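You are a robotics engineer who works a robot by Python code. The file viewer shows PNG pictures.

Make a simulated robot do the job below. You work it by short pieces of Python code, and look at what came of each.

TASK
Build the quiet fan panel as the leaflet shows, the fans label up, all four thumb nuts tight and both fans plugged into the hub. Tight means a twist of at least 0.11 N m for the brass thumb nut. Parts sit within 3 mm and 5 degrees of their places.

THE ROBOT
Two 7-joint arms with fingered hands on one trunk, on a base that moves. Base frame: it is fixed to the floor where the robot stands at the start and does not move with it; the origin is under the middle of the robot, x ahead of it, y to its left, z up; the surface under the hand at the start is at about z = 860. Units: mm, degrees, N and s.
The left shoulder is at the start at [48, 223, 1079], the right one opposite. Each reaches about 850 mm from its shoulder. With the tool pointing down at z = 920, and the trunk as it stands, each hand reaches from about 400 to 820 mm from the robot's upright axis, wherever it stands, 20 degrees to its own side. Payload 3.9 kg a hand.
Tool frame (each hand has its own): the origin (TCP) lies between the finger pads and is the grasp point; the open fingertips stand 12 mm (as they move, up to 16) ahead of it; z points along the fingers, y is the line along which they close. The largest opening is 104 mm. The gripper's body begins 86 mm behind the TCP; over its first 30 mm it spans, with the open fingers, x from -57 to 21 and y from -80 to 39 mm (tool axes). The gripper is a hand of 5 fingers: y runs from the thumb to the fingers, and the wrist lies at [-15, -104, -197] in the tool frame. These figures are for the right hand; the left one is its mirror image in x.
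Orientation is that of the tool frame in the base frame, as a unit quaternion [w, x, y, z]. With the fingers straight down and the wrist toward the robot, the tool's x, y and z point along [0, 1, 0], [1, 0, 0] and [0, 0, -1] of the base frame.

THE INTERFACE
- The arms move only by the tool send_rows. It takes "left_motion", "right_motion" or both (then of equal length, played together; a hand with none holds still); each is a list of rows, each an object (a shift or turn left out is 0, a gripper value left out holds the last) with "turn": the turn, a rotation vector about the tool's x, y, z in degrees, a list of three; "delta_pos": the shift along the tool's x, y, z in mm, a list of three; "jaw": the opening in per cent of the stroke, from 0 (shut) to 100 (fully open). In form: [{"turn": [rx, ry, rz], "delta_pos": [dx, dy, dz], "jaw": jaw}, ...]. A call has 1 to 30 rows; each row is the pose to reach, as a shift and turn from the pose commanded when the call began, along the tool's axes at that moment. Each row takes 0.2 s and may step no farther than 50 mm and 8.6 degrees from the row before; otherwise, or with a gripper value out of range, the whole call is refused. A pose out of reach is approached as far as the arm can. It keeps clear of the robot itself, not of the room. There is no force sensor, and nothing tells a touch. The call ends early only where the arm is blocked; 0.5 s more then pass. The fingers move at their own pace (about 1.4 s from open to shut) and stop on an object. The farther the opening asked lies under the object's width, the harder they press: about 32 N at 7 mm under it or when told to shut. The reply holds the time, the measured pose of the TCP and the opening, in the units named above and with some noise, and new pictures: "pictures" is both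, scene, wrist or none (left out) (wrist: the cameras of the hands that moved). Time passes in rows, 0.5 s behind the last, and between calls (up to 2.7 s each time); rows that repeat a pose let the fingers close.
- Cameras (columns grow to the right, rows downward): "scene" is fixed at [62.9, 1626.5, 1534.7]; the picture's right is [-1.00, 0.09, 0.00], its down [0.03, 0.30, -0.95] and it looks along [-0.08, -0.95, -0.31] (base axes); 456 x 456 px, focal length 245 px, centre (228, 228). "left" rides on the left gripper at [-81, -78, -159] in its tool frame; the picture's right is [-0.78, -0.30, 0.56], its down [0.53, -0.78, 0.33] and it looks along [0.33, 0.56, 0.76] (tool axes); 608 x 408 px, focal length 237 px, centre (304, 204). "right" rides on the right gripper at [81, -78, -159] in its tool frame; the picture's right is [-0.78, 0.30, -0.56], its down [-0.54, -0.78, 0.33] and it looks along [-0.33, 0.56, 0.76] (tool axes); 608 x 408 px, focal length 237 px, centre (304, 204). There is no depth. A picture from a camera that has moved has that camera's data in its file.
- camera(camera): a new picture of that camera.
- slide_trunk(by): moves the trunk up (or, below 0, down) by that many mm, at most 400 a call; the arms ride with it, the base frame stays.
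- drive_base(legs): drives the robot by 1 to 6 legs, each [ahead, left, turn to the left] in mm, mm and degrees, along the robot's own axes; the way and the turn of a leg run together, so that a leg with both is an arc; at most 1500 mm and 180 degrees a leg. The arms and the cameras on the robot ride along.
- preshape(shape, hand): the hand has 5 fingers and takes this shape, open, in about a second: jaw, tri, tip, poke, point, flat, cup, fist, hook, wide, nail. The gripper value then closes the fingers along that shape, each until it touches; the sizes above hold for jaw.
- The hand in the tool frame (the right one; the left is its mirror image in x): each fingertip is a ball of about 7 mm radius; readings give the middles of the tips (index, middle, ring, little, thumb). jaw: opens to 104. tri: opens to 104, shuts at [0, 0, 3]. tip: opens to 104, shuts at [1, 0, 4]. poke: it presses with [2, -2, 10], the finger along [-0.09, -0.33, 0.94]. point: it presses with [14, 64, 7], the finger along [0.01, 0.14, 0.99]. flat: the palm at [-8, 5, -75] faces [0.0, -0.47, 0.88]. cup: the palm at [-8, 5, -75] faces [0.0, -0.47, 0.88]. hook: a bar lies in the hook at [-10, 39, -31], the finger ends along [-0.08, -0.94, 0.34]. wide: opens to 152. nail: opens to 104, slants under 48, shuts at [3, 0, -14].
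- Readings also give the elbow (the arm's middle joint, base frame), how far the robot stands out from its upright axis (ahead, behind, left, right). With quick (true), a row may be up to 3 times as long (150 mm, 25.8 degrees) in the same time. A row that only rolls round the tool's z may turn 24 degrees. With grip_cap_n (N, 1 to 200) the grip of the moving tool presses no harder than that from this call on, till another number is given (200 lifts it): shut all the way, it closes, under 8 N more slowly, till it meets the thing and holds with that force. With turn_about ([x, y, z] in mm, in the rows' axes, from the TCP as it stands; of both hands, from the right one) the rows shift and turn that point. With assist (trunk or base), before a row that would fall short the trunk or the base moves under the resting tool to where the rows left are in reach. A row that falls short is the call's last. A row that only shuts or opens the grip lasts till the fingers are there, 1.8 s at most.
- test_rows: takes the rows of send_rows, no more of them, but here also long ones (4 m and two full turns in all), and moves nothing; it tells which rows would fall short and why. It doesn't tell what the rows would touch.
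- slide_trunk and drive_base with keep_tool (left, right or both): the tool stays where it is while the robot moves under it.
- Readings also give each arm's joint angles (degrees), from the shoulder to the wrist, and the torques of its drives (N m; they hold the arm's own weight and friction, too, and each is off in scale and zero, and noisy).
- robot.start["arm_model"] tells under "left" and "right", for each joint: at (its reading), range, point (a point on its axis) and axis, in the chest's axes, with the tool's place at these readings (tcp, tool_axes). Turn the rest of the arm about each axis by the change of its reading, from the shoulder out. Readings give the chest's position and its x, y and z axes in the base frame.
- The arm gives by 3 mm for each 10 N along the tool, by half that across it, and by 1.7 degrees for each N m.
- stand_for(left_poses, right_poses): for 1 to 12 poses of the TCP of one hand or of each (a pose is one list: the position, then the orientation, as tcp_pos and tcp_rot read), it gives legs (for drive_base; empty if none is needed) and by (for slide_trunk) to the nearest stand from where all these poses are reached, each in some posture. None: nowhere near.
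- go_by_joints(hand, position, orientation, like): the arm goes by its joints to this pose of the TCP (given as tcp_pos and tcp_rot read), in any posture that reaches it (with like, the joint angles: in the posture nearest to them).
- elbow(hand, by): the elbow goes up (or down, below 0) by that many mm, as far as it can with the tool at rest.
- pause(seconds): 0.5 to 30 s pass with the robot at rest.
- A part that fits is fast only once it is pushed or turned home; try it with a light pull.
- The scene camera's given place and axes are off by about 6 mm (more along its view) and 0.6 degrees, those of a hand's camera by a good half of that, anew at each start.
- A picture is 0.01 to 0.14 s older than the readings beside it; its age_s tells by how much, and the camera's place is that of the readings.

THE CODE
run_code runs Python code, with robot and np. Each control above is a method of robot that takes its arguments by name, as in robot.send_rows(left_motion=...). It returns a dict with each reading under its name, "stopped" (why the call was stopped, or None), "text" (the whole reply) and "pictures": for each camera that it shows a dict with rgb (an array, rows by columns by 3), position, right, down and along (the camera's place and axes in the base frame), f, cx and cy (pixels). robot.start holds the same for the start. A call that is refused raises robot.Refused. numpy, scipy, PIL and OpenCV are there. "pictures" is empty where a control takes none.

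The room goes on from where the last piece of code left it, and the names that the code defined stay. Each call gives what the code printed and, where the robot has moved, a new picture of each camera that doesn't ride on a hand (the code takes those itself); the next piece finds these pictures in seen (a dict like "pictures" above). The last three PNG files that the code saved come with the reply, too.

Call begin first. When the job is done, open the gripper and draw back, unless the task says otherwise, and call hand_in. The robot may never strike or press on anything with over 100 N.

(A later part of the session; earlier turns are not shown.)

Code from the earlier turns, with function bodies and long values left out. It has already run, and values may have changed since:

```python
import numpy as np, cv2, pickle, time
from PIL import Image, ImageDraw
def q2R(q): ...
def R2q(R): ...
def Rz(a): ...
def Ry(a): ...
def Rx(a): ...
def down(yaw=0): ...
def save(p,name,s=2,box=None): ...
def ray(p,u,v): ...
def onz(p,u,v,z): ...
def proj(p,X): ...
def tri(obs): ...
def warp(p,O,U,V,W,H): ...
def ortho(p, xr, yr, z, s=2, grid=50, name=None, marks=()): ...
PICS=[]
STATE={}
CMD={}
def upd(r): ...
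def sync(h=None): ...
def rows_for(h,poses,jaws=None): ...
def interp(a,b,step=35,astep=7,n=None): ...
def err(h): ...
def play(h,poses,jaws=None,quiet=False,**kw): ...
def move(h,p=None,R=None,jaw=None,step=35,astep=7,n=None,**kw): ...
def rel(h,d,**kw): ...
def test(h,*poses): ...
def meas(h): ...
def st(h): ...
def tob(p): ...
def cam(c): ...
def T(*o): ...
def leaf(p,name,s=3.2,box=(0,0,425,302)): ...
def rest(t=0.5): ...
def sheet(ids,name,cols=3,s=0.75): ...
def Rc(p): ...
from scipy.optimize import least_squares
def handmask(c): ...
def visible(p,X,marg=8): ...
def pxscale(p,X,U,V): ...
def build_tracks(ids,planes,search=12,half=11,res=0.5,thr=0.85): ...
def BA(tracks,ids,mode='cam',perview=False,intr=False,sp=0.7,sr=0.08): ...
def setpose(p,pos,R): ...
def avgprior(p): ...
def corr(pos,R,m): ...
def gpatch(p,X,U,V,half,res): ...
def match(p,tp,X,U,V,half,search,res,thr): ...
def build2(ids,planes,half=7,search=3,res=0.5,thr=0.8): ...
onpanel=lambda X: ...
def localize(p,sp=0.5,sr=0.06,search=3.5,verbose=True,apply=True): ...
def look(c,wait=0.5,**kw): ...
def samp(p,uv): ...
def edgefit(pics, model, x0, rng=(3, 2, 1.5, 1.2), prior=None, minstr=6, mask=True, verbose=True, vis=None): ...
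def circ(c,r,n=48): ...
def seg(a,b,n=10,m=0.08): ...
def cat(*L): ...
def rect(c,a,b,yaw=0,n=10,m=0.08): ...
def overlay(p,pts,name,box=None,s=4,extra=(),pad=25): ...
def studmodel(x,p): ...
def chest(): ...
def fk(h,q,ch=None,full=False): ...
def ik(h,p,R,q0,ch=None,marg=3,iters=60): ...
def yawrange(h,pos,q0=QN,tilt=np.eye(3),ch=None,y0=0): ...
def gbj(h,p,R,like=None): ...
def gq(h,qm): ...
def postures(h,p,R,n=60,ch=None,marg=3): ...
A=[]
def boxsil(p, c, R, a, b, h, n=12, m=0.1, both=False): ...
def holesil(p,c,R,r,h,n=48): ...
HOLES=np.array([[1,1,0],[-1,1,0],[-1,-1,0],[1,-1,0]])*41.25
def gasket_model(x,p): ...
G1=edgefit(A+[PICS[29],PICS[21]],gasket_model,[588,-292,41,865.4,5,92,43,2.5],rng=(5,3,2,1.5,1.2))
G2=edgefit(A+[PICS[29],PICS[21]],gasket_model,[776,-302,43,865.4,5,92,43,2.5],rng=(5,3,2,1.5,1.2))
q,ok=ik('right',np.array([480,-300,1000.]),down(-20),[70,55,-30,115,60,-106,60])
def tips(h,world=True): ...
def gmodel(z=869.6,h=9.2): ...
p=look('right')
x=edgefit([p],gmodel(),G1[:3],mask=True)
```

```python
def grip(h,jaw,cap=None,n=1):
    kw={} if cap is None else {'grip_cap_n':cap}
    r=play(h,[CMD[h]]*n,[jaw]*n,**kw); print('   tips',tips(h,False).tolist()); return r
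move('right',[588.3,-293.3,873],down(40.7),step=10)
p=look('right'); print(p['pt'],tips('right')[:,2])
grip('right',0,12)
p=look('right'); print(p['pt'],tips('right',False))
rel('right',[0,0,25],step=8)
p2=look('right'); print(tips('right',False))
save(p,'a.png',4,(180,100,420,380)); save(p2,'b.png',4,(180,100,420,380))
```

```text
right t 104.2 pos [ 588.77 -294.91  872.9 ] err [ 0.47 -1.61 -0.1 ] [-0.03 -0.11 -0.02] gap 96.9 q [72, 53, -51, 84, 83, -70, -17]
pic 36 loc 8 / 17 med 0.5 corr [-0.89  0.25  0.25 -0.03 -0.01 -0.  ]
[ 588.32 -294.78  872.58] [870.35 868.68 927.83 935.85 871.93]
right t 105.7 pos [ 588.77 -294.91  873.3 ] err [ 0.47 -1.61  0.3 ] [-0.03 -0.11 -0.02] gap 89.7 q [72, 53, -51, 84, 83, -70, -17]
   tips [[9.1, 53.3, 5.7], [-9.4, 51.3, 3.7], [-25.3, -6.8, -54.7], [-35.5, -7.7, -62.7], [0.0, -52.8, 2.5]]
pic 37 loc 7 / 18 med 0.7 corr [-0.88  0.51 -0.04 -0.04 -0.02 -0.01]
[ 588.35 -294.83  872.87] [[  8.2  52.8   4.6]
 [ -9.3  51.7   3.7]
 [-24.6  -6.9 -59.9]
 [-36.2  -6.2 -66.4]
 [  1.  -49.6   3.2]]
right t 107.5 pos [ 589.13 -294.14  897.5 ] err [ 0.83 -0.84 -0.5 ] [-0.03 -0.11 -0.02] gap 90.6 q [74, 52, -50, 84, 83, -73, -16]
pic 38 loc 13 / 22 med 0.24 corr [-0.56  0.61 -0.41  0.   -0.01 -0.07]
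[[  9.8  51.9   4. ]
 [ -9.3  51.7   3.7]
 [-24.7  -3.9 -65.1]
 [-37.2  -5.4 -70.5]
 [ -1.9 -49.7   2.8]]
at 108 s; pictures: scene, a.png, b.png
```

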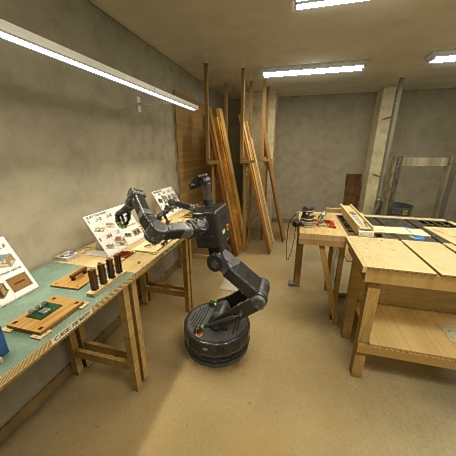

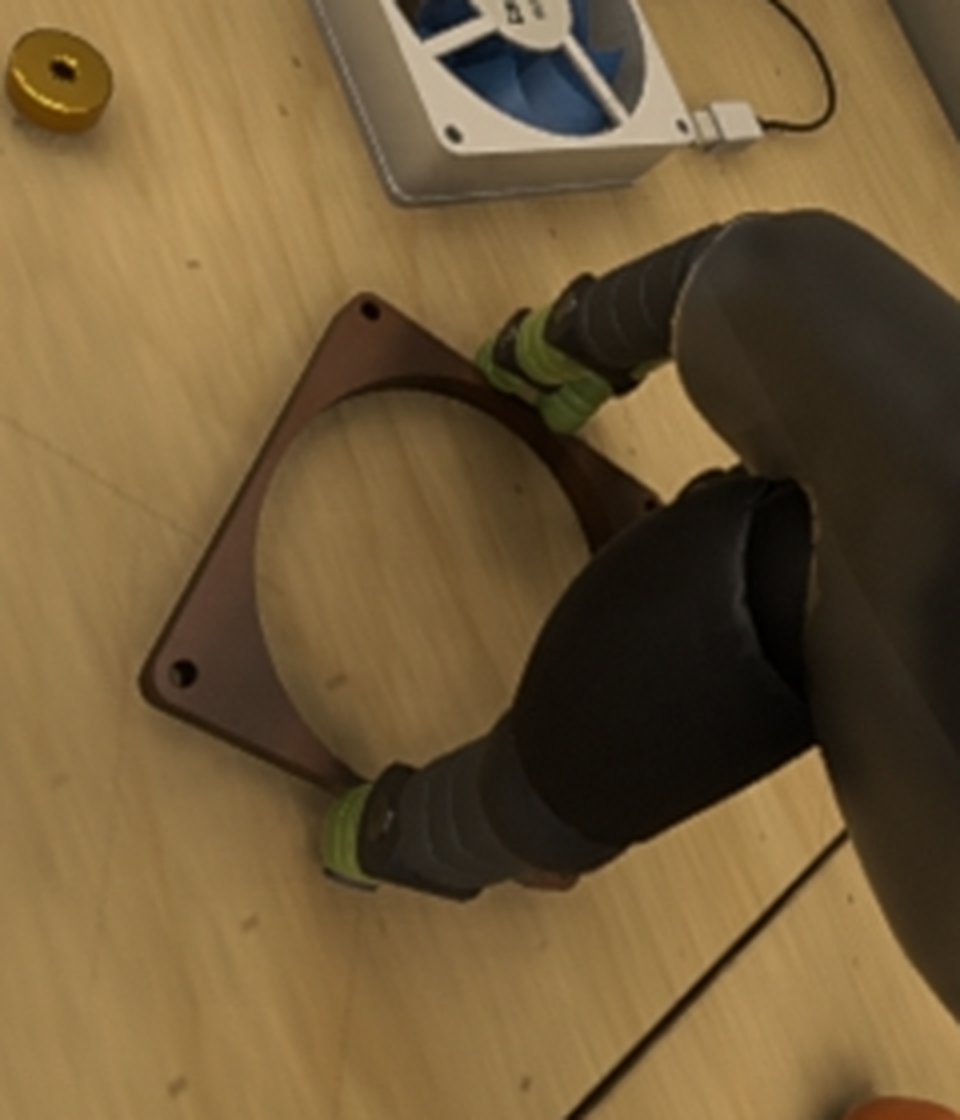

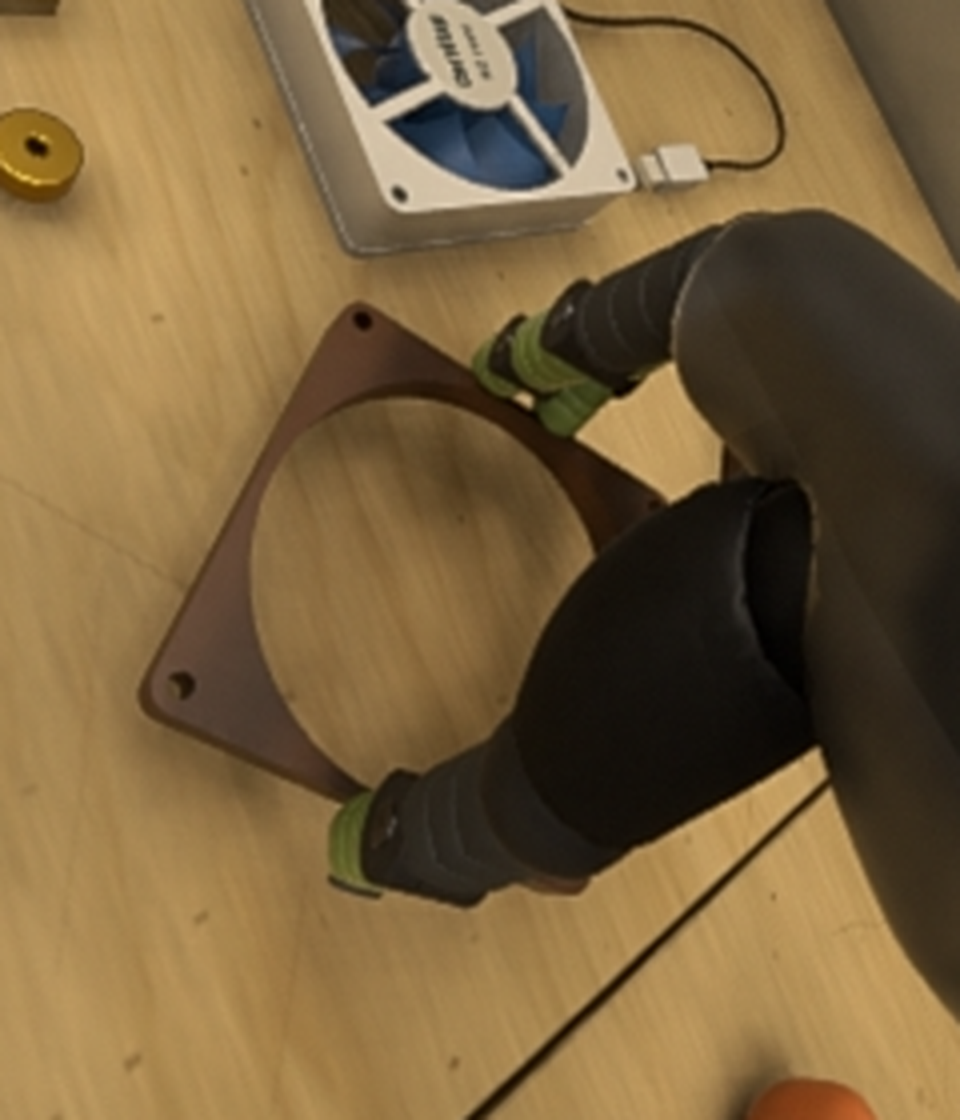

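```python
SL=np.array([464.43,101.88]); SR=np.array([464.43,-29.97]); ZP=872.3; ZT=860.4; ZS=923.0
def lookpose(h,target,campos,yawpref=None):
    pass
move('right',[588,-293,975],step=20)
move('right',[*SL,960],down(90),step=25)
print(tips('right',False))
for pos,R in [([470,330,960],down(-30)),([480,300,960],down(-60))]: print(test('left',(pos,R)))
move('left',[500,300,980],down(-30))
pr=look('right');pl=look('left'); print(tips('right',False))
save(pr,'a.png');save(pl,'b.png')
```

```text
right t 109.3 pos [ 588.4  -293.88  976.  ] err [ 0.4  -0.88  1.  ] [ 0.    0.   -0.02] gap 89.9 q [83, 50, -49, 82, 85, -82, -15]
right t 113.2 pos [463.48 103.14 961.3 ] err [-0.95  1.26  1.3 ] [-0.09 -0.13  0.08] gap 88.8 q [87, 8, -60, 86, 87, -81, -17]
[[  9.8  51.9   4. ]
 [ -8.5  51.1   4.5]
 [-24.7  -3.9 -65.1]
 [-37.2  -5.4 -70.5]
 [ -0.3 -50.4   2.6]]
every row is in reach
left fingertips at the last pose, as now bent (base frame): [[551.0, 143.0, 956.0], [563.0, 155.0, 957.0], [578.0, 164.0, 960.0], [591.0, 173.0, 972.0], [556.0, 150.0, 960.0]]
every row is in reach
left fingertips at the last pose, as now bent (base frame): [[547.0, 114.0, 956.0], [564.0, 118.0, 957.0], [581.0, 119.0, 960.0], [597.0, 120.0, 972.0], [555.0, 118.0, 960.0]]
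left t 115.4 pos [498.51 300.42 980.3 ] err [-1.49  0.42  0.3 ] [-0.24  0.1  -0.01] gap 0.0 q [119, 71, -98, 108, 96, -63, 7]
pic 39 loc 43 / 49 med 0.14 corr [ 0.28  0.25  0.55 -0.03  0.01 -0.01]
pic 40 loc 154 / 168 med 0.11 corr [-0.11 -0.43 -0.24  0.11  0.03 -0.01]
[[  9.8  51.9   4. ]
 [ -8.5  51.1   4.5]
 [-24.7  -3.9 -65.1]
 [-37.2  -5.4 -70.5]
 [ -0.3 -50.4   2.6]]
at 116 s; pictures: scene, a.png, b.png
```

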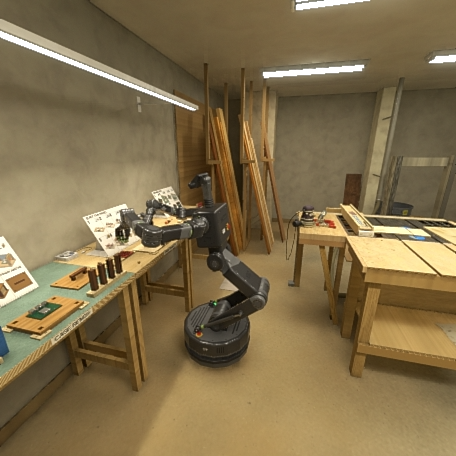

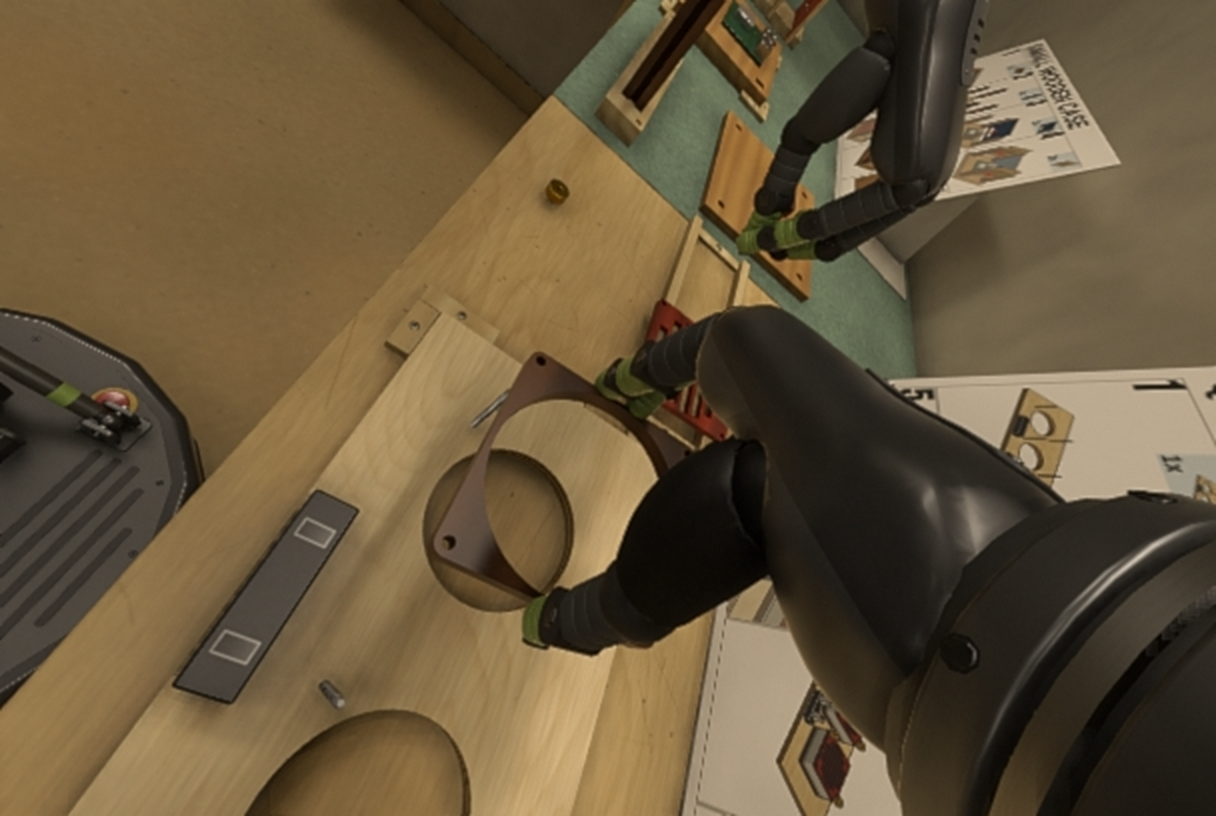

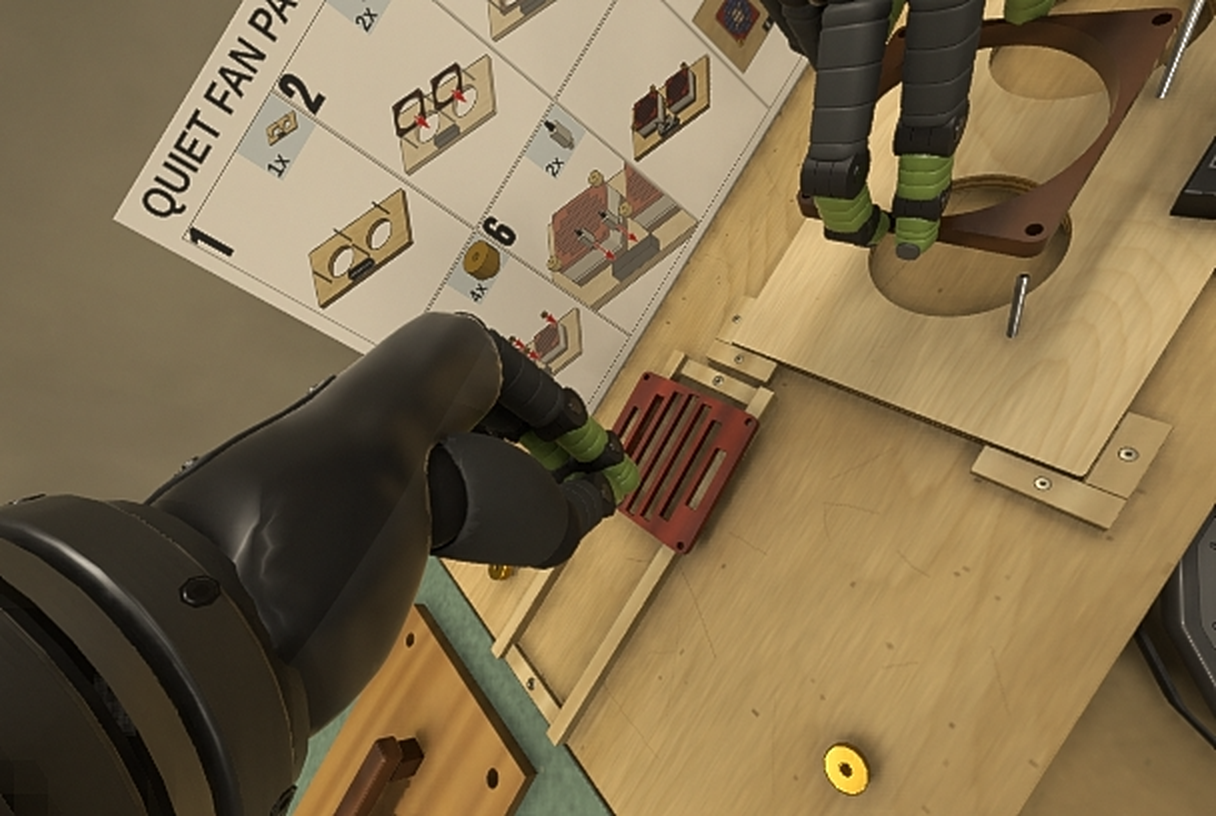

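```python
def rev(L): return L[0],-L[1]
def efit(pics,model,x0,accept=None,rng=(4,3,2,1.5,1.2),prior=None,minstr=6,verbose=True,off=1.6):
    x=np.array(x0,float)
    for rg in rng:
        O=[]
        for p in pics:
            M=model(x,p); X,Tn=M[:2]; uv=proj(p,X); t=proj(p,X+0.1*Tn)-uv; t/=np.linalg.norm(t,axis=1,keepdims=True)+1e-12; nn=np.c_[-t[:,1],t[:,0]]
            s=np.arange(-rg-2,rg+2.01,0.25)
            prof=np.mean([samp(p,uv[:,None]+nn[:,None]*s[None,:,None]+t[:,None]*k) for k in(-.6,0,.6)],0)
            ii=np.arange(8,len(s)-8); o=int(round(off*4))
            g=np.linalg.norm(prof[:,ii+2]-prof[:,ii-2],axis=2); ss=s[ii]
            acc=np.ones_like(g,bool) if accept is None else accept(prof[:,ii-o],prof[:,ii+o],*[m[:,None] for m in M[2:]])
            pk=np.zeros_like(acc); pk[:,1:-1]=(g[:,1:-1]>=g[:,:-2])&(g[:,1:-1]>=g[:,2:])
            sc=g*acc*pk; k=sc.argmax(1); gm=sc.max(1)
            wts=np.clip(g-0.7*gm[:,None],0,None)*(np.abs(ss[None]-ss[k][:,None])<1.1); d=(wts*ss).sum(1)/(wts.sum(1)+1e-9)
            ok=(gm>minstr)&(uv[:,0]>3)&(uv[:,0]<605)&(uv[:,1]>3)&(uv[:,1]<405)
            if 'mask' in p: ok&=(p['mask'][np.clip(uv[:,1],0,407).astype(int),np.clip(uv[:,0],0,607).astype(int)]==0)
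            O.append((p,ok,uv+nn*d[:,None],nn))
        def f(x):
            r=[(((proj(p,model(x,p)[0])-q)*nn).sum(1))[ok] for p,ok,q,nn in O]
            if prior is not None: r.append(0.2*(x-np.array(x0))/np.array(prior))
            return np.concatenate(r)
        sol=least_squares(f,x,loss='cauchy',f_scale=max(0.25,rg/5),diff_step=None,x_scale=1.0); x=sol.x
    r=f(x)
    try: sd=0.25*np.sqrt(np.diag(np.linalg.inv(sol.jac.T@sol.jac)))
    except Exception: sd=np.full(len(x),np.nan)
    if verbose: print('fit',x,'n',[int(o[1].sum()) for o in O],'med',np.median(np.abs(r)).round(2),'inl',(np.abs(r)<0.5).mean().round(2),'sd',sd)
    efit.O=O
    return x
def pose6(x): return np.array(x[:3]),Rx(x[3])@Ry(x[4])@Rz(x[5])
def gas6(x,p):
    c,R=pose6(x)
    return cat(boxsil(p,c,R,92,92,9.2,n=20),rev(holesil(p,c,R,43.3,9.2,72)))
def acc_gas(ci,co): return (ci[...,0]>ci[...,1]*1.22)&(ci[...,0]<150)&(co.sum(-1)>ci.sum(-1)+40)&(co[...,0]>co[...,1]*1.05)
def showfit(pics,model,x,name,extra=()):
    ims=[]
    for p in pics:
        X=model(x,p)[0]; ok=[o[1] for o in efit.O if o[0] is p]
        ok=ok[0] if ok else np.ones(len(X),bool)
        uv=proj(p,X); lo=uv.min(0)-20;hi=uv.max(0)+20; box=(int(max(0,lo[0])),int(max(0,lo[1])),int(min(608,hi[0])),int(min(408,hi[1])))
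        if box[2]-box[0]<5 or box[3]-box[1]<5: continue
        s=min(720/(box[2]-box[0]),800/(box[3]-box[1]))
        ims.append(overlay(p,X[ok] if ok.any() else X[:1],None,box,s,extra=extra))
    S=Image.new('RGB',(sum(i.width for i in ims),max(i.height for i in ims))); o=0
    for i in ims: S.paste(i,(o,0)); o+=i.width
    S.save(name)
def holes_of(x): c,R=pose6(x); return c+HOLES@R.T
move('left',[500,300,1000],down(-50))
pl=look('left')
x=efit([pr,pl],gas6,[*SL,956.5,0,0,0],acc_gas,rng=(6,4,3,2,1.5,1.2))
showfit([pr,pl],gas6,x,'a.png',extra=[holes_of(x)])
efit([pr],gas6,x,acc_gas);efit([pl],gas6,x,acc_gas); print(pr['pt'])
```

```text
left t 117.4 pos [498.86 300.65 999.3 ] err [-1.14  0.65 -0.7 ] [-0.41  0.03 -0.42] gap 0.0 q [116, 69, -93, 98, 112, -68, -21]
pic 41 loc 169 / 180 med 0.09 corr [ 0.34 -0.63 -0.55 -0.03 -0.05 -0.03]
fit [464.09 103.87 957.7   -0.33  -3.6    0.32] n [72, 65] med 0.16 inl 0.85 sd [0.07 0.05 0.08 0.11 0.15 0.12]
fit [463.91 103.89 957.55  -0.25  -3.73   0.17] n [73] med 0.07 inl 0.95 sd [0.11 0.12 0.38 0.29 0.21 0.15]
fit [464.65 103.91 957.94  -0.57  -4.97   1.54] n [78] med 0.15 inl 0.95 sd [0.11 0.4  0.4  0.16 0.18 0.2 ]
[464.59 103.54 960.99]
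at 118 s; pictures: scene, a.png
```

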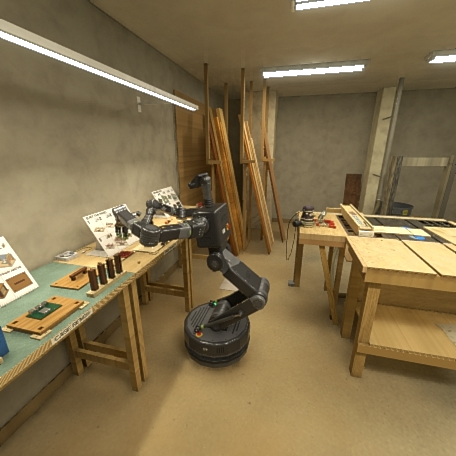

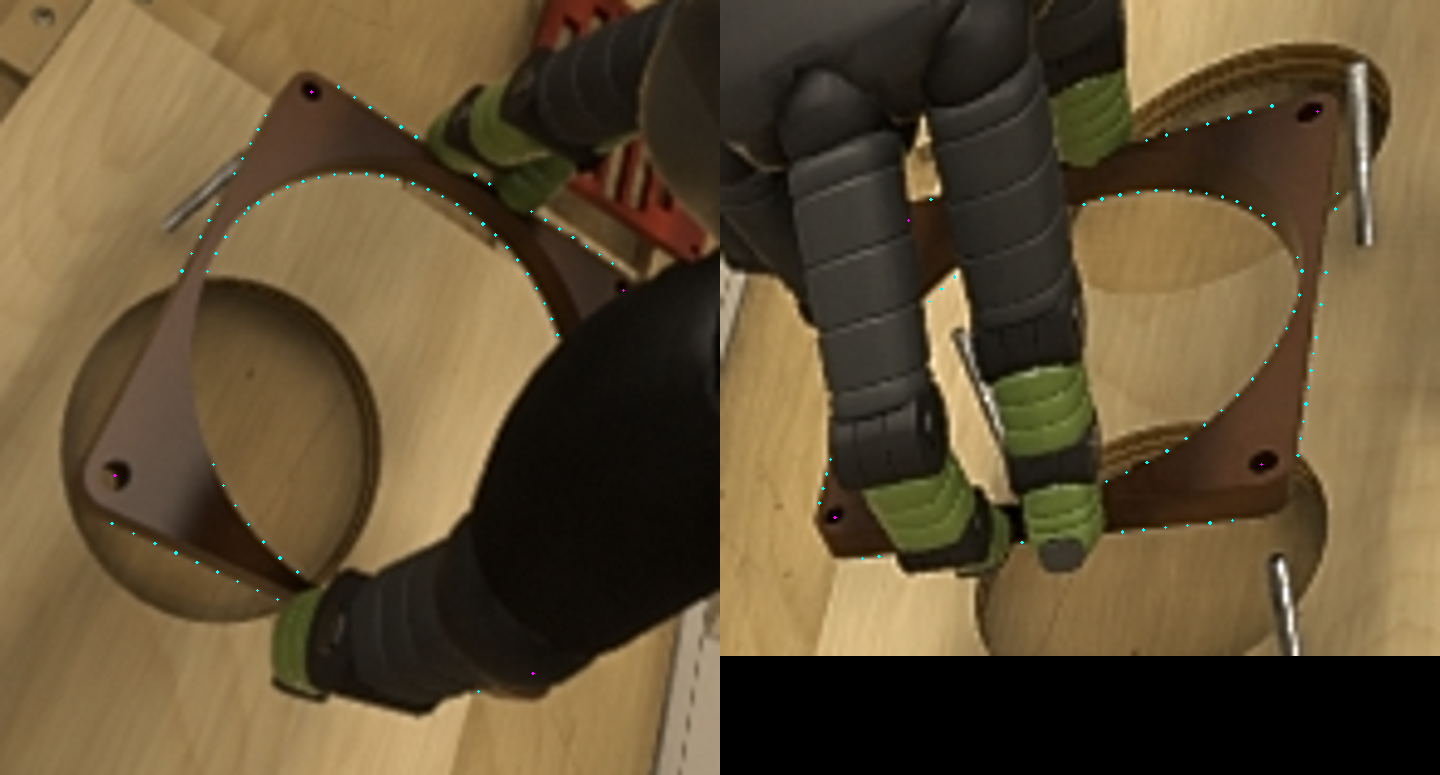

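```python
def typed(*L):
    X,Tn=cat(*[l[0] for l in L]); return X,Tn,np.concatenate([np.full(len(l[0][0]),l[1]) for l in L])
def circR(c,R,r,n):
    X,Tn=circ([0,0,0],r,n); return c+X@R.T,Tn@R.T
def gas6(x,p,sh=(92,9.2,43.3,2.2)):
    c,R=pose6(x)
    if len(x)>6: sh=x[6:]
    return typed((boxsil(p,c,R,sh[0],sh[0],sh[1],n=20),0),(rev(holesil(p,c,R,sh[2],sh[1],72)),0),*[(rev(circR(c+R@h,R,sh[3],12)),1) for h in HOLES])
def acc_gas(ci,co,ty):
    br=(ci[...,0]>ci[...,1]*1.15)&(ci[...,0]<150)
    return np.where(ty==0,br&(co.sum(-1)>ci.sum(-1)+40)&(co[...,0]>co[...,1]*1.05),br&(co.sum(-1)<ci.sum(-1)-40))
def correct(h,cur,tgt,**kw):
    # move the hand so that a held part goes from pose cur to pose tgt
    (c,R),(ct,Rt)=cur,tgt; dR=Rt@R.T; p,Rh=CMD[h]
    return move(h,ct+dR@(p-c),dR@Rh,**kw)
correct('right',pose6(x),(np.array([*SL,ZS+6+9.2]),np.eye(3)),step=8)
pr=look('right');pl=look('left',0)
x=efit([pr,pl],gas6,[*SL,ZS+15.2,0,0,0],acc_gas,rng=(3,2,1.5,1.2,1))
xs=efit([pr,pl],gas6,[*x,92,9.2,43.3,2.2],acc_gas,rng=(1.2,1,1))
showfit([pr,pl],gas6,xs,'a.png',extra=[holes_of(xs)])
efit([pr],gas6,x,acc_gas,rng=(1.2,1));efit([pl],gas6,x,acc_gas,rng=(1.2,1)); print(pr['pt'])
```

```text
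right t 119.0 pos [463.56 101.15 939.6 ] err [-1.34  1.27 -0.86] [-0.16  0.04  0.06] gap 90.3 q [84, 8, -60, 84, 88, -81, -18]
pic 42 loc 35 / 41 med 0.17 corr [-0.01  0.59 -0.17 -0.03  0.    0.05]
pic 43 loc 167 / 180 med 0.09 corr [ 0.3  -0.63 -0.62 -0.04 -0.04 -0.03]
fit [463.45 101.07 936.62  -0.02  -1.16   0.3 ] n [92, 119] med 0.13 inl 0.98 sd [0.03 0.04 0.05 0.08 0.1  0.06]
fit [463.46 101.08 936.74  -0.02  -1.21   0.32  91.81   9.57  43.44   2.17] n [93, 119] med 0.11 inl 0.98 sd [0.04 0.04 0.08 0.07 0.1  0.06 0.11 0.14 0.05 0.04]
fit [463.42 101.08 936.6   -0.07  -1.25   0.21] n [93] med 0.13 inl 0.98 sd [0.07 0.12 0.34 0.27 0.19 0.09]
fit [463.41 101.27 936.88   0.07  -1.26   0.41] n [118] med 0.13 inl 0.97 sd [0.1  0.4  0.43 0.14 0.14 0.09]
[464.1  101.48 940.15]
at 120 s; pictures: scene, a.png
```

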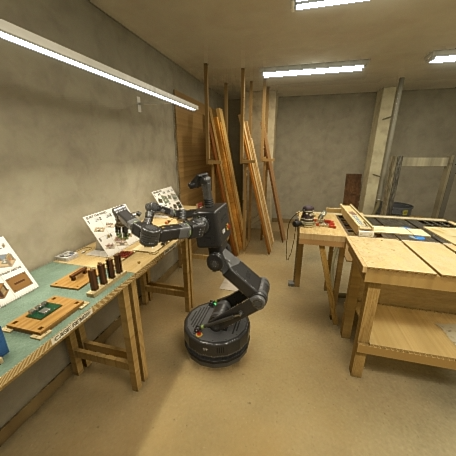

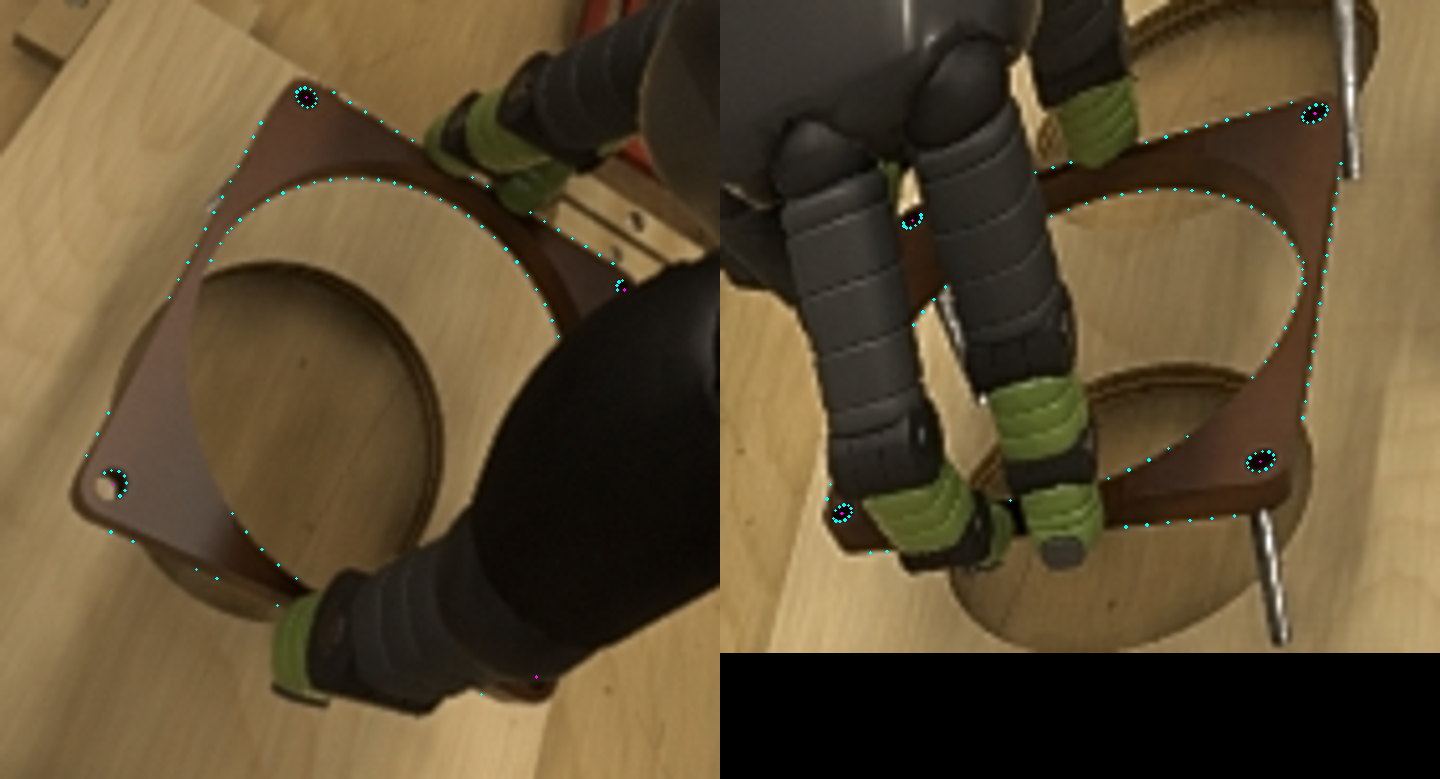

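```python
GS=(91.9,9.7,43.4,2.2)
gas=lambda x,p: gas6(x,p,GS)
def measure(model,acc,x0,cams=('right','left'),wait=0.5,**kw):
    ps=[look(c,wait if k==0 else 0,verbose=False) for k,c in enumerate(cams)]
    x=efit(ps,model,x0,acc,**{'rng':(3,2,1.5,1.2,1),**kw}); measure.ps=ps
    return x
def servo(h,model,acc,x,tgt,yaw=0,tol=0.2,atol=0.6,n=5,cams=('right','left'),gain=1.0):
    tgt=np.array(tgt,float)
    for k in range(n):
        correct(h,pose6(x),(tgt,Rz(yaw)),step=8,quiet=True)
        x=measure(model,acc,[*tgt,0,0,yaw],cams)
        if np.abs(x[:2]-tgt[:2]).max()<tol and abs(x[2]-tgt[2])<1 and np.abs(x[3:5]).max()<atol and abs(x[5]-yaw)<0.2: break
    return x
x=servo('right',gas,acc_gas,x,[*SL,ZS+2.5+9.7])
st('right'); print(STATE['right_joint torques'])
```

```text
fit [465.19 102.22 935.34   0.1   -0.22   0.3 ] n [96, 115] med 0.1 inl 0.95 sd [0.03 0.04 0.05 0.07 0.09 0.05]
fit [464.64 101.61 934.9    0.06   0.01  -0.18] n [93, 115] med 0.1 inl 0.97 sd [0.03 0.04 0.06 0.07 0.09 0.05]
fit [464.52 101.72 935.04   0.08   0.12  -0.17] n [95, 116] med 0.09 inl 0.96 sd [0.03 0.04 0.05 0.07 0.09 0.05]
right t 122.5 pos [466.36 101.64 937.8 ] err [ 1.36  1.02 -1.36] [ 0.09 -0.13 -0.23] gap 90.3 q [84, 8, -60, 83, 89, -81, -18]
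[17.19, -1.04, 6.87, 2.59, 0.37, 0.74, 0.07]
at 123 s; pictures: scene
```

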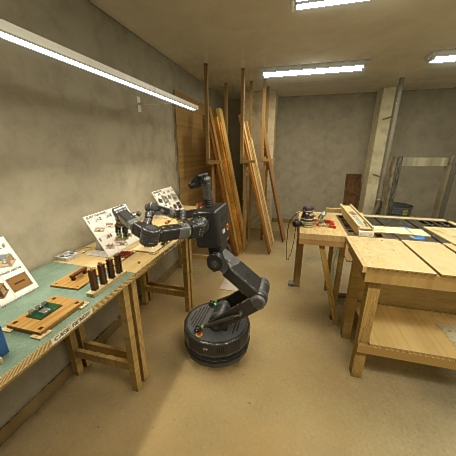

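```python
for k in range(2):
    rel('right',[0,0,-3],step=1,quiet=True)
    x=measure(gas,acc_gas,x-[0,0,3,0,0,0]); print(measure.ps[0]['pt'],STATE['right_joint torques'])
showfit(measure.ps,gas,x,'a.png')
```

```text
fit [464.99 101.49 932.74   0.13   0.38  -0.36] n [97, 110] med 0.11 inl 0.98 sd [0.03 0.04 0.06 0.07 0.09 0.05]
[465.83 101.78 936.12] [17.66, -0.95, 6.59, 2.42, 0.36, 0.59, 0.09]
fit [464.84 101.8  930.05  -0.19   1.87  -0.78] n [97, 111] med 0.1 inl 0.97 sd [0.03 0.04 0.06 0.07 0.1  0.05]
[465.85 101.33 933.41] [17.17, -0.58, 6.99, 2.32, 0.3, 0.68, 0.05]
at 126 s; pictures: scene, a.png
```

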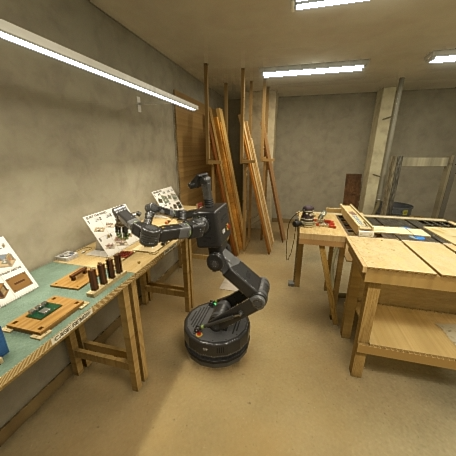

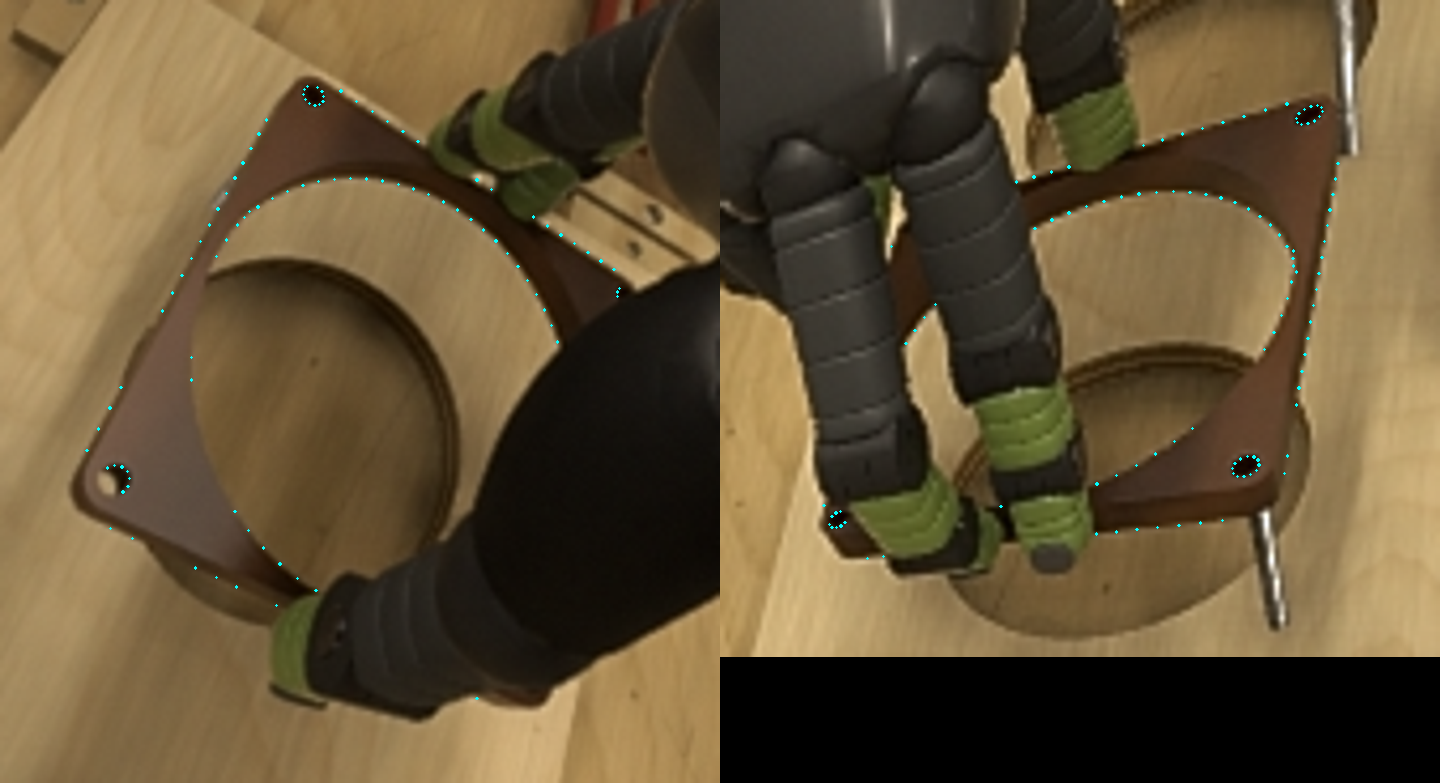

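```python
def report(x,site,th):
    c,R=pose6(x); hb=c+(HOLES+[0,0,-th])@R.T; out=[]
    for s in([-41.25,41.25],[41.25,-41.25]):
        s=site+s; k=np.linalg.norm(hb[:,:2]-s,axis=1).argmin(); out.append(np.r_[hb[k,:2]-s,hb[k,2]])
    print('   holes vs studs',out[0],out[1])
report(x,SL,9.7)
correct('right',pose6(x),(np.array([*SL,x[2]+0.5]),np.eye(3)),n=3,quiet=True)
x=measure(gas,acc_gas,x); report(x,SL,9.7)
correct('right',pose6(x),(np.array([*SL,x[2]-2]),np.eye(3)),n=3,quiet=True)
x=measure(gas,acc_gas,x-[0,0,2,0,0,0]); report(x,SL,9.7); print(measure.ps[0]['pt'])
```

```text
holes vs studs [  0.68   0.45 921.55] [ -0.49  -0.68 919.17]
fit [464.47 101.34 930.8   -0.32   0.84   0.08] n [95, 118] med 0.11 inl 0.95 sd [0.03 0.04 0.06 0.07 0.1  0.06]
   holes vs studs [ -0.15  -0.65 921.47] [ -0.05  -0.54 920.73]
fit [464.58 101.31 927.97   0.41  -0.01   0.2 ] n [93, 114] med 0.11 inl 0.96 sd [0.04 0.04 0.06 0.07 0.1  0.06]
   holes vs studs [  0.01  -0.64 918.56] [  0.29  -0.35 917.98]
[465.13 100.86 931.29]
at 129 s; pictures: scene
```

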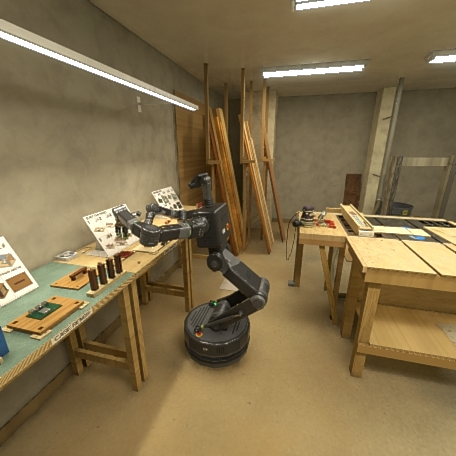

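```python
def descend(h,model,acc,x,site,zs,th,yaw=0,cams=('right','left'),step=2.0):
    for z in zs:
        correct(h,pose6(x),(np.array([*site,z]),Rz(yaw)),step=step,quiet=True)
        x=measure(model,acc,[*site,z,0,0,yaw],cams); report(x,site,th)
        if abs(x[2]-z)>1.8 or np.abs(x[3:5]).max()>2: print('stop'); break
    return x
x=descend('right',gas,acc_gas,x,SL,[921,910,897,886,882.5],9.7)
print(measure.ps[0]['pt']); showfit(measure.ps,gas,x,'a.png')
```

```text
fit [464.57 102.05 920.64   0.11  -0.52   0.67] n [79, 99] med 0.12 inl 0.96 sd [0.04 0.05 0.07 0.09 0.14 0.07]
   holes vs studs [ -0.25  -0.29 910.65] [  0.71   0.68 911.24]
fit [464.26 101.89 910.6   -0.01   2.37  -0.03] n [89, 101] med 0.12 inl 0.97 sd [0.04 0.05 0.07 0.08 0.13 0.07]
   holes vs studs [ -0.51   0.03 902.61] [ -0.63  -0.02 899.21]
stop
[465.19 101.57 913.94]
at 133 s; pictures: scene, a.png
```

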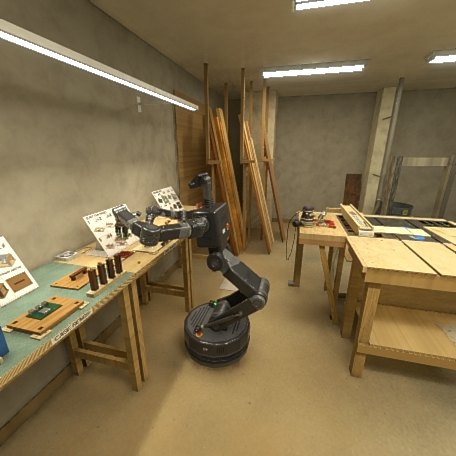

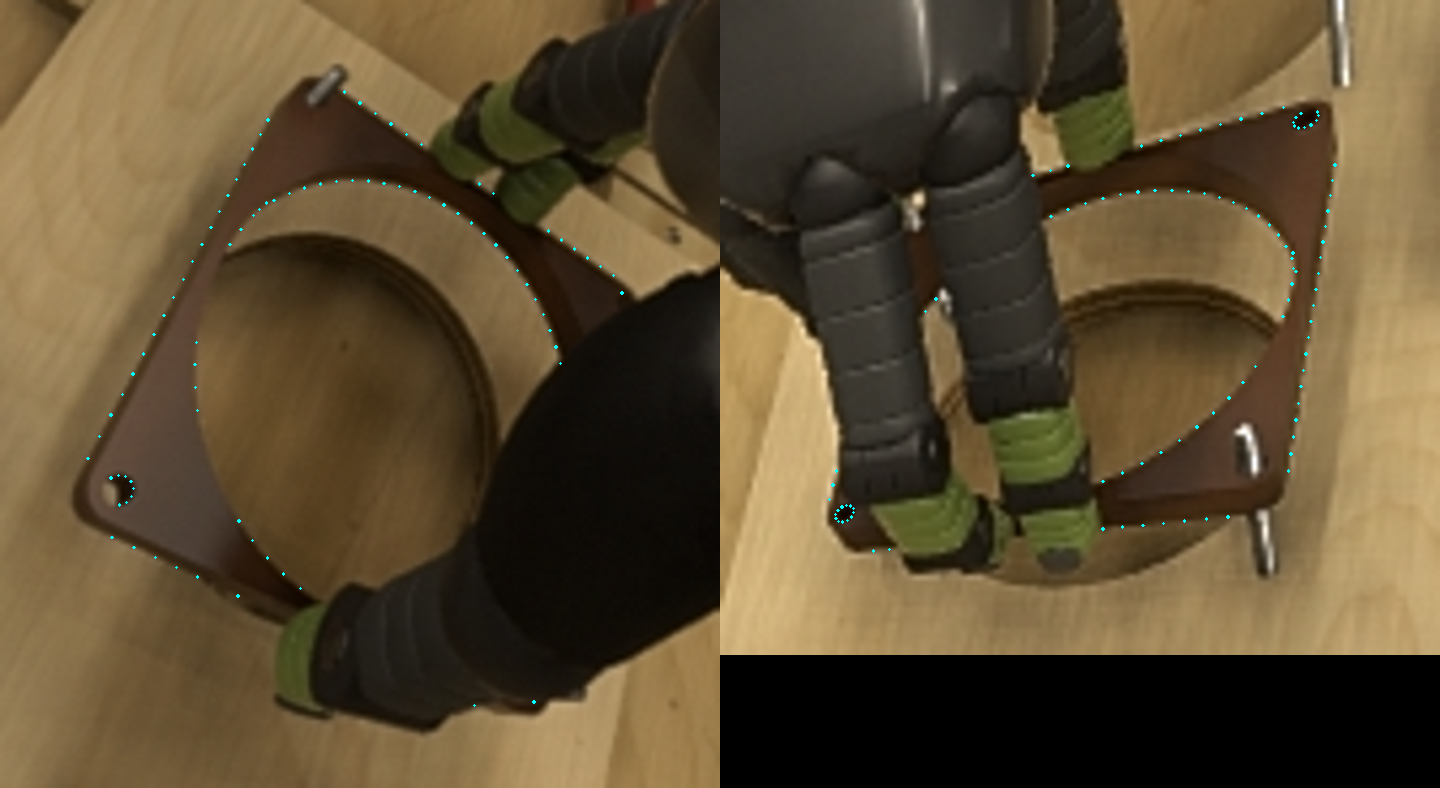

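```python
x=descend('right',gas,acc_gas,x,SL,[903,894,886,882.5],9.7)
print(measure.ps[0]['pt']); showfit(measure.ps,gas,x,'a.png')
```

```text
fit [464.32 101.72 903.11   0.34  -1.05  -0.86] n [85, 102] med 0.15 inl 0.96 sd [0.04 0.05 0.08 0.1  0.15 0.07]
   holes vs studs [  0.69   0.52 892.91] [ -0.57  -0.72 893.91]
fit [464.65 101.79 894.03  -0.18   0.14   0.3 ] n [86, 99] med 0.13 inl 0.98 sd [0.04 0.04 0.08 0.1  0.14 0.06]
   holes vs studs [ -0.02  -0.34 884.3 ] [  0.41   0.1  884.35]
fit [464.01 102.42 885.51  -0.27  -1.12   0.13] n [82, 94] med 0.09 inl 0.97 sd [0.04 0.04 0.07 0.1  0.14 0.06]
   holes vs studs [ -0.32   0.4  874.81] [ -0.15   0.6  876.81]
fit [464.1  101.36 882.59   0.1   -0.05   0.21] n [80, 92] med 0.13 inl 0.94 sd [0.04 0.04 0.09 0.11 0.16 0.06]
   holes vs studs [ -0.47  -0.66 872.93] [ -0.17  -0.35 872.85]
[464.76 101.37 886.48]
at 139 s; pictures: scene, a.png
```

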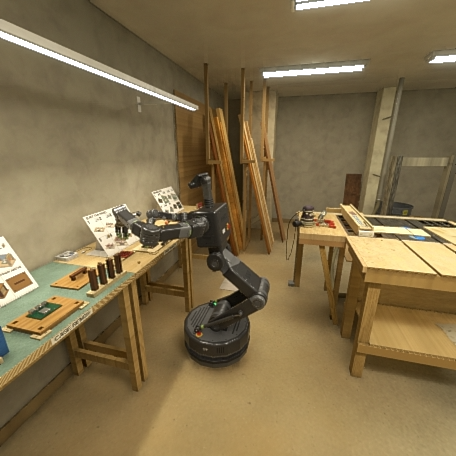

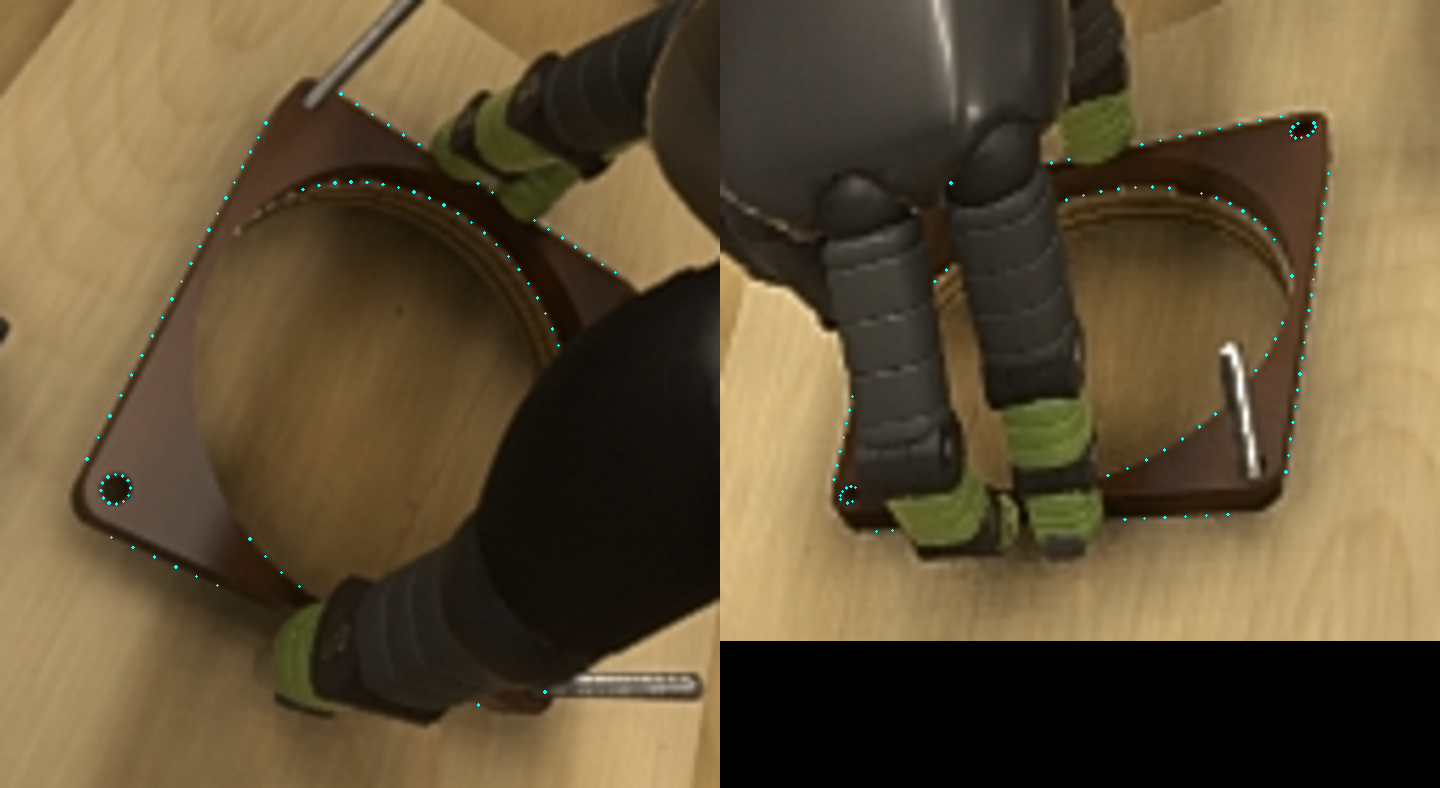

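```python
grip('right',100)
rest(0.5); print(tips('right',False))
rel('right',[0,0,70],step=10)
x=measure(gas,acc_gas,x); report(x,SL,9.7); showfit(measure.ps,gas,x,'a.png')
for yaw in(46.9,-43.1): print(test('right',([600,-200,980],down(60)),([778.7,-301,920],down(yaw)),([778.7,-301,873],down(yaw))))
```

```text
right t 140.9 pos [464.09 100.28 886.7 ] err [-0.54 -1.06  0.4 ] [ 0.06 -0.03  0.18] gap 102.2 q [79, 10, -64, 86, 85, -75, -21]
   tips [[8.6, 59.1, 2.8], [-8.6, 59.6, 4.3], [-25.8, -6.4, -56.3], [-37.4, -8.1, -61.8], [-1.3, -59.9, 1.9]]
[[  8.6  59.1   2.8]
 [ -8.6  59.6   4.3]
 [-24.9  -6.4 -55.4]
 [-37.4  -8.1 -61.8]
 [ -1.3 -59.9   1.9]]
right t 143.2 pos [463.81 102.51 957.  ] err [-0.82  1.18  0.7 ] [ 0.17 -0.01  0.29] gap 102.2 q [86, 8, -60, 84, 89, -81, -18]
fit [463.89 101.1  882.32   0.06  -0.14   0.01] n [126, 135] med 0.13 inl 0.98 sd [0.04 0.04 0.07 0.1  0.14 0.07]
   holes vs studs [ -0.52  -0.78 872.56] [ -0.5   -0.76 872.68]
right hand would fall short: row 2, 3 (row 2: the arm is stretched; short by 78.0 mm and 5.0 degrees; no clear posture reaches the last pose from here; it does with the base 100.0 mm ahead and 0.0 to the left and the trunk moved by -150.0; with assist the robot looks for a place from which the rows are in reach)
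right fingertips at the last pose, as now bent (base frame): [[677.0, -514.0, 870.0], [685.0, -530.0, 869.0], [634.0, -575.0, 928.0], [638.0, -586.0, 935.0], [575.0, -576.0, 871.0]]
right hand would fall short: row 2, 3 (row 2: the arm is stretched; short by 13.0 mm and 5.0 degrees; the last pose is in reach with the trunk moved by -50.0 mm; with assist the robot looks for a place from which the rows are in reach)
right fingertips at the last pose, as now bent (base frame): [[664.0, -598.0, 870.0], [647.0, -606.0, 869.0], [603.0, -554.0, 928.0], [592.0, -559.0, 935.0], [602.0, -496.0, 871.0]]
at 144 s; pictures: scene, a.png
```

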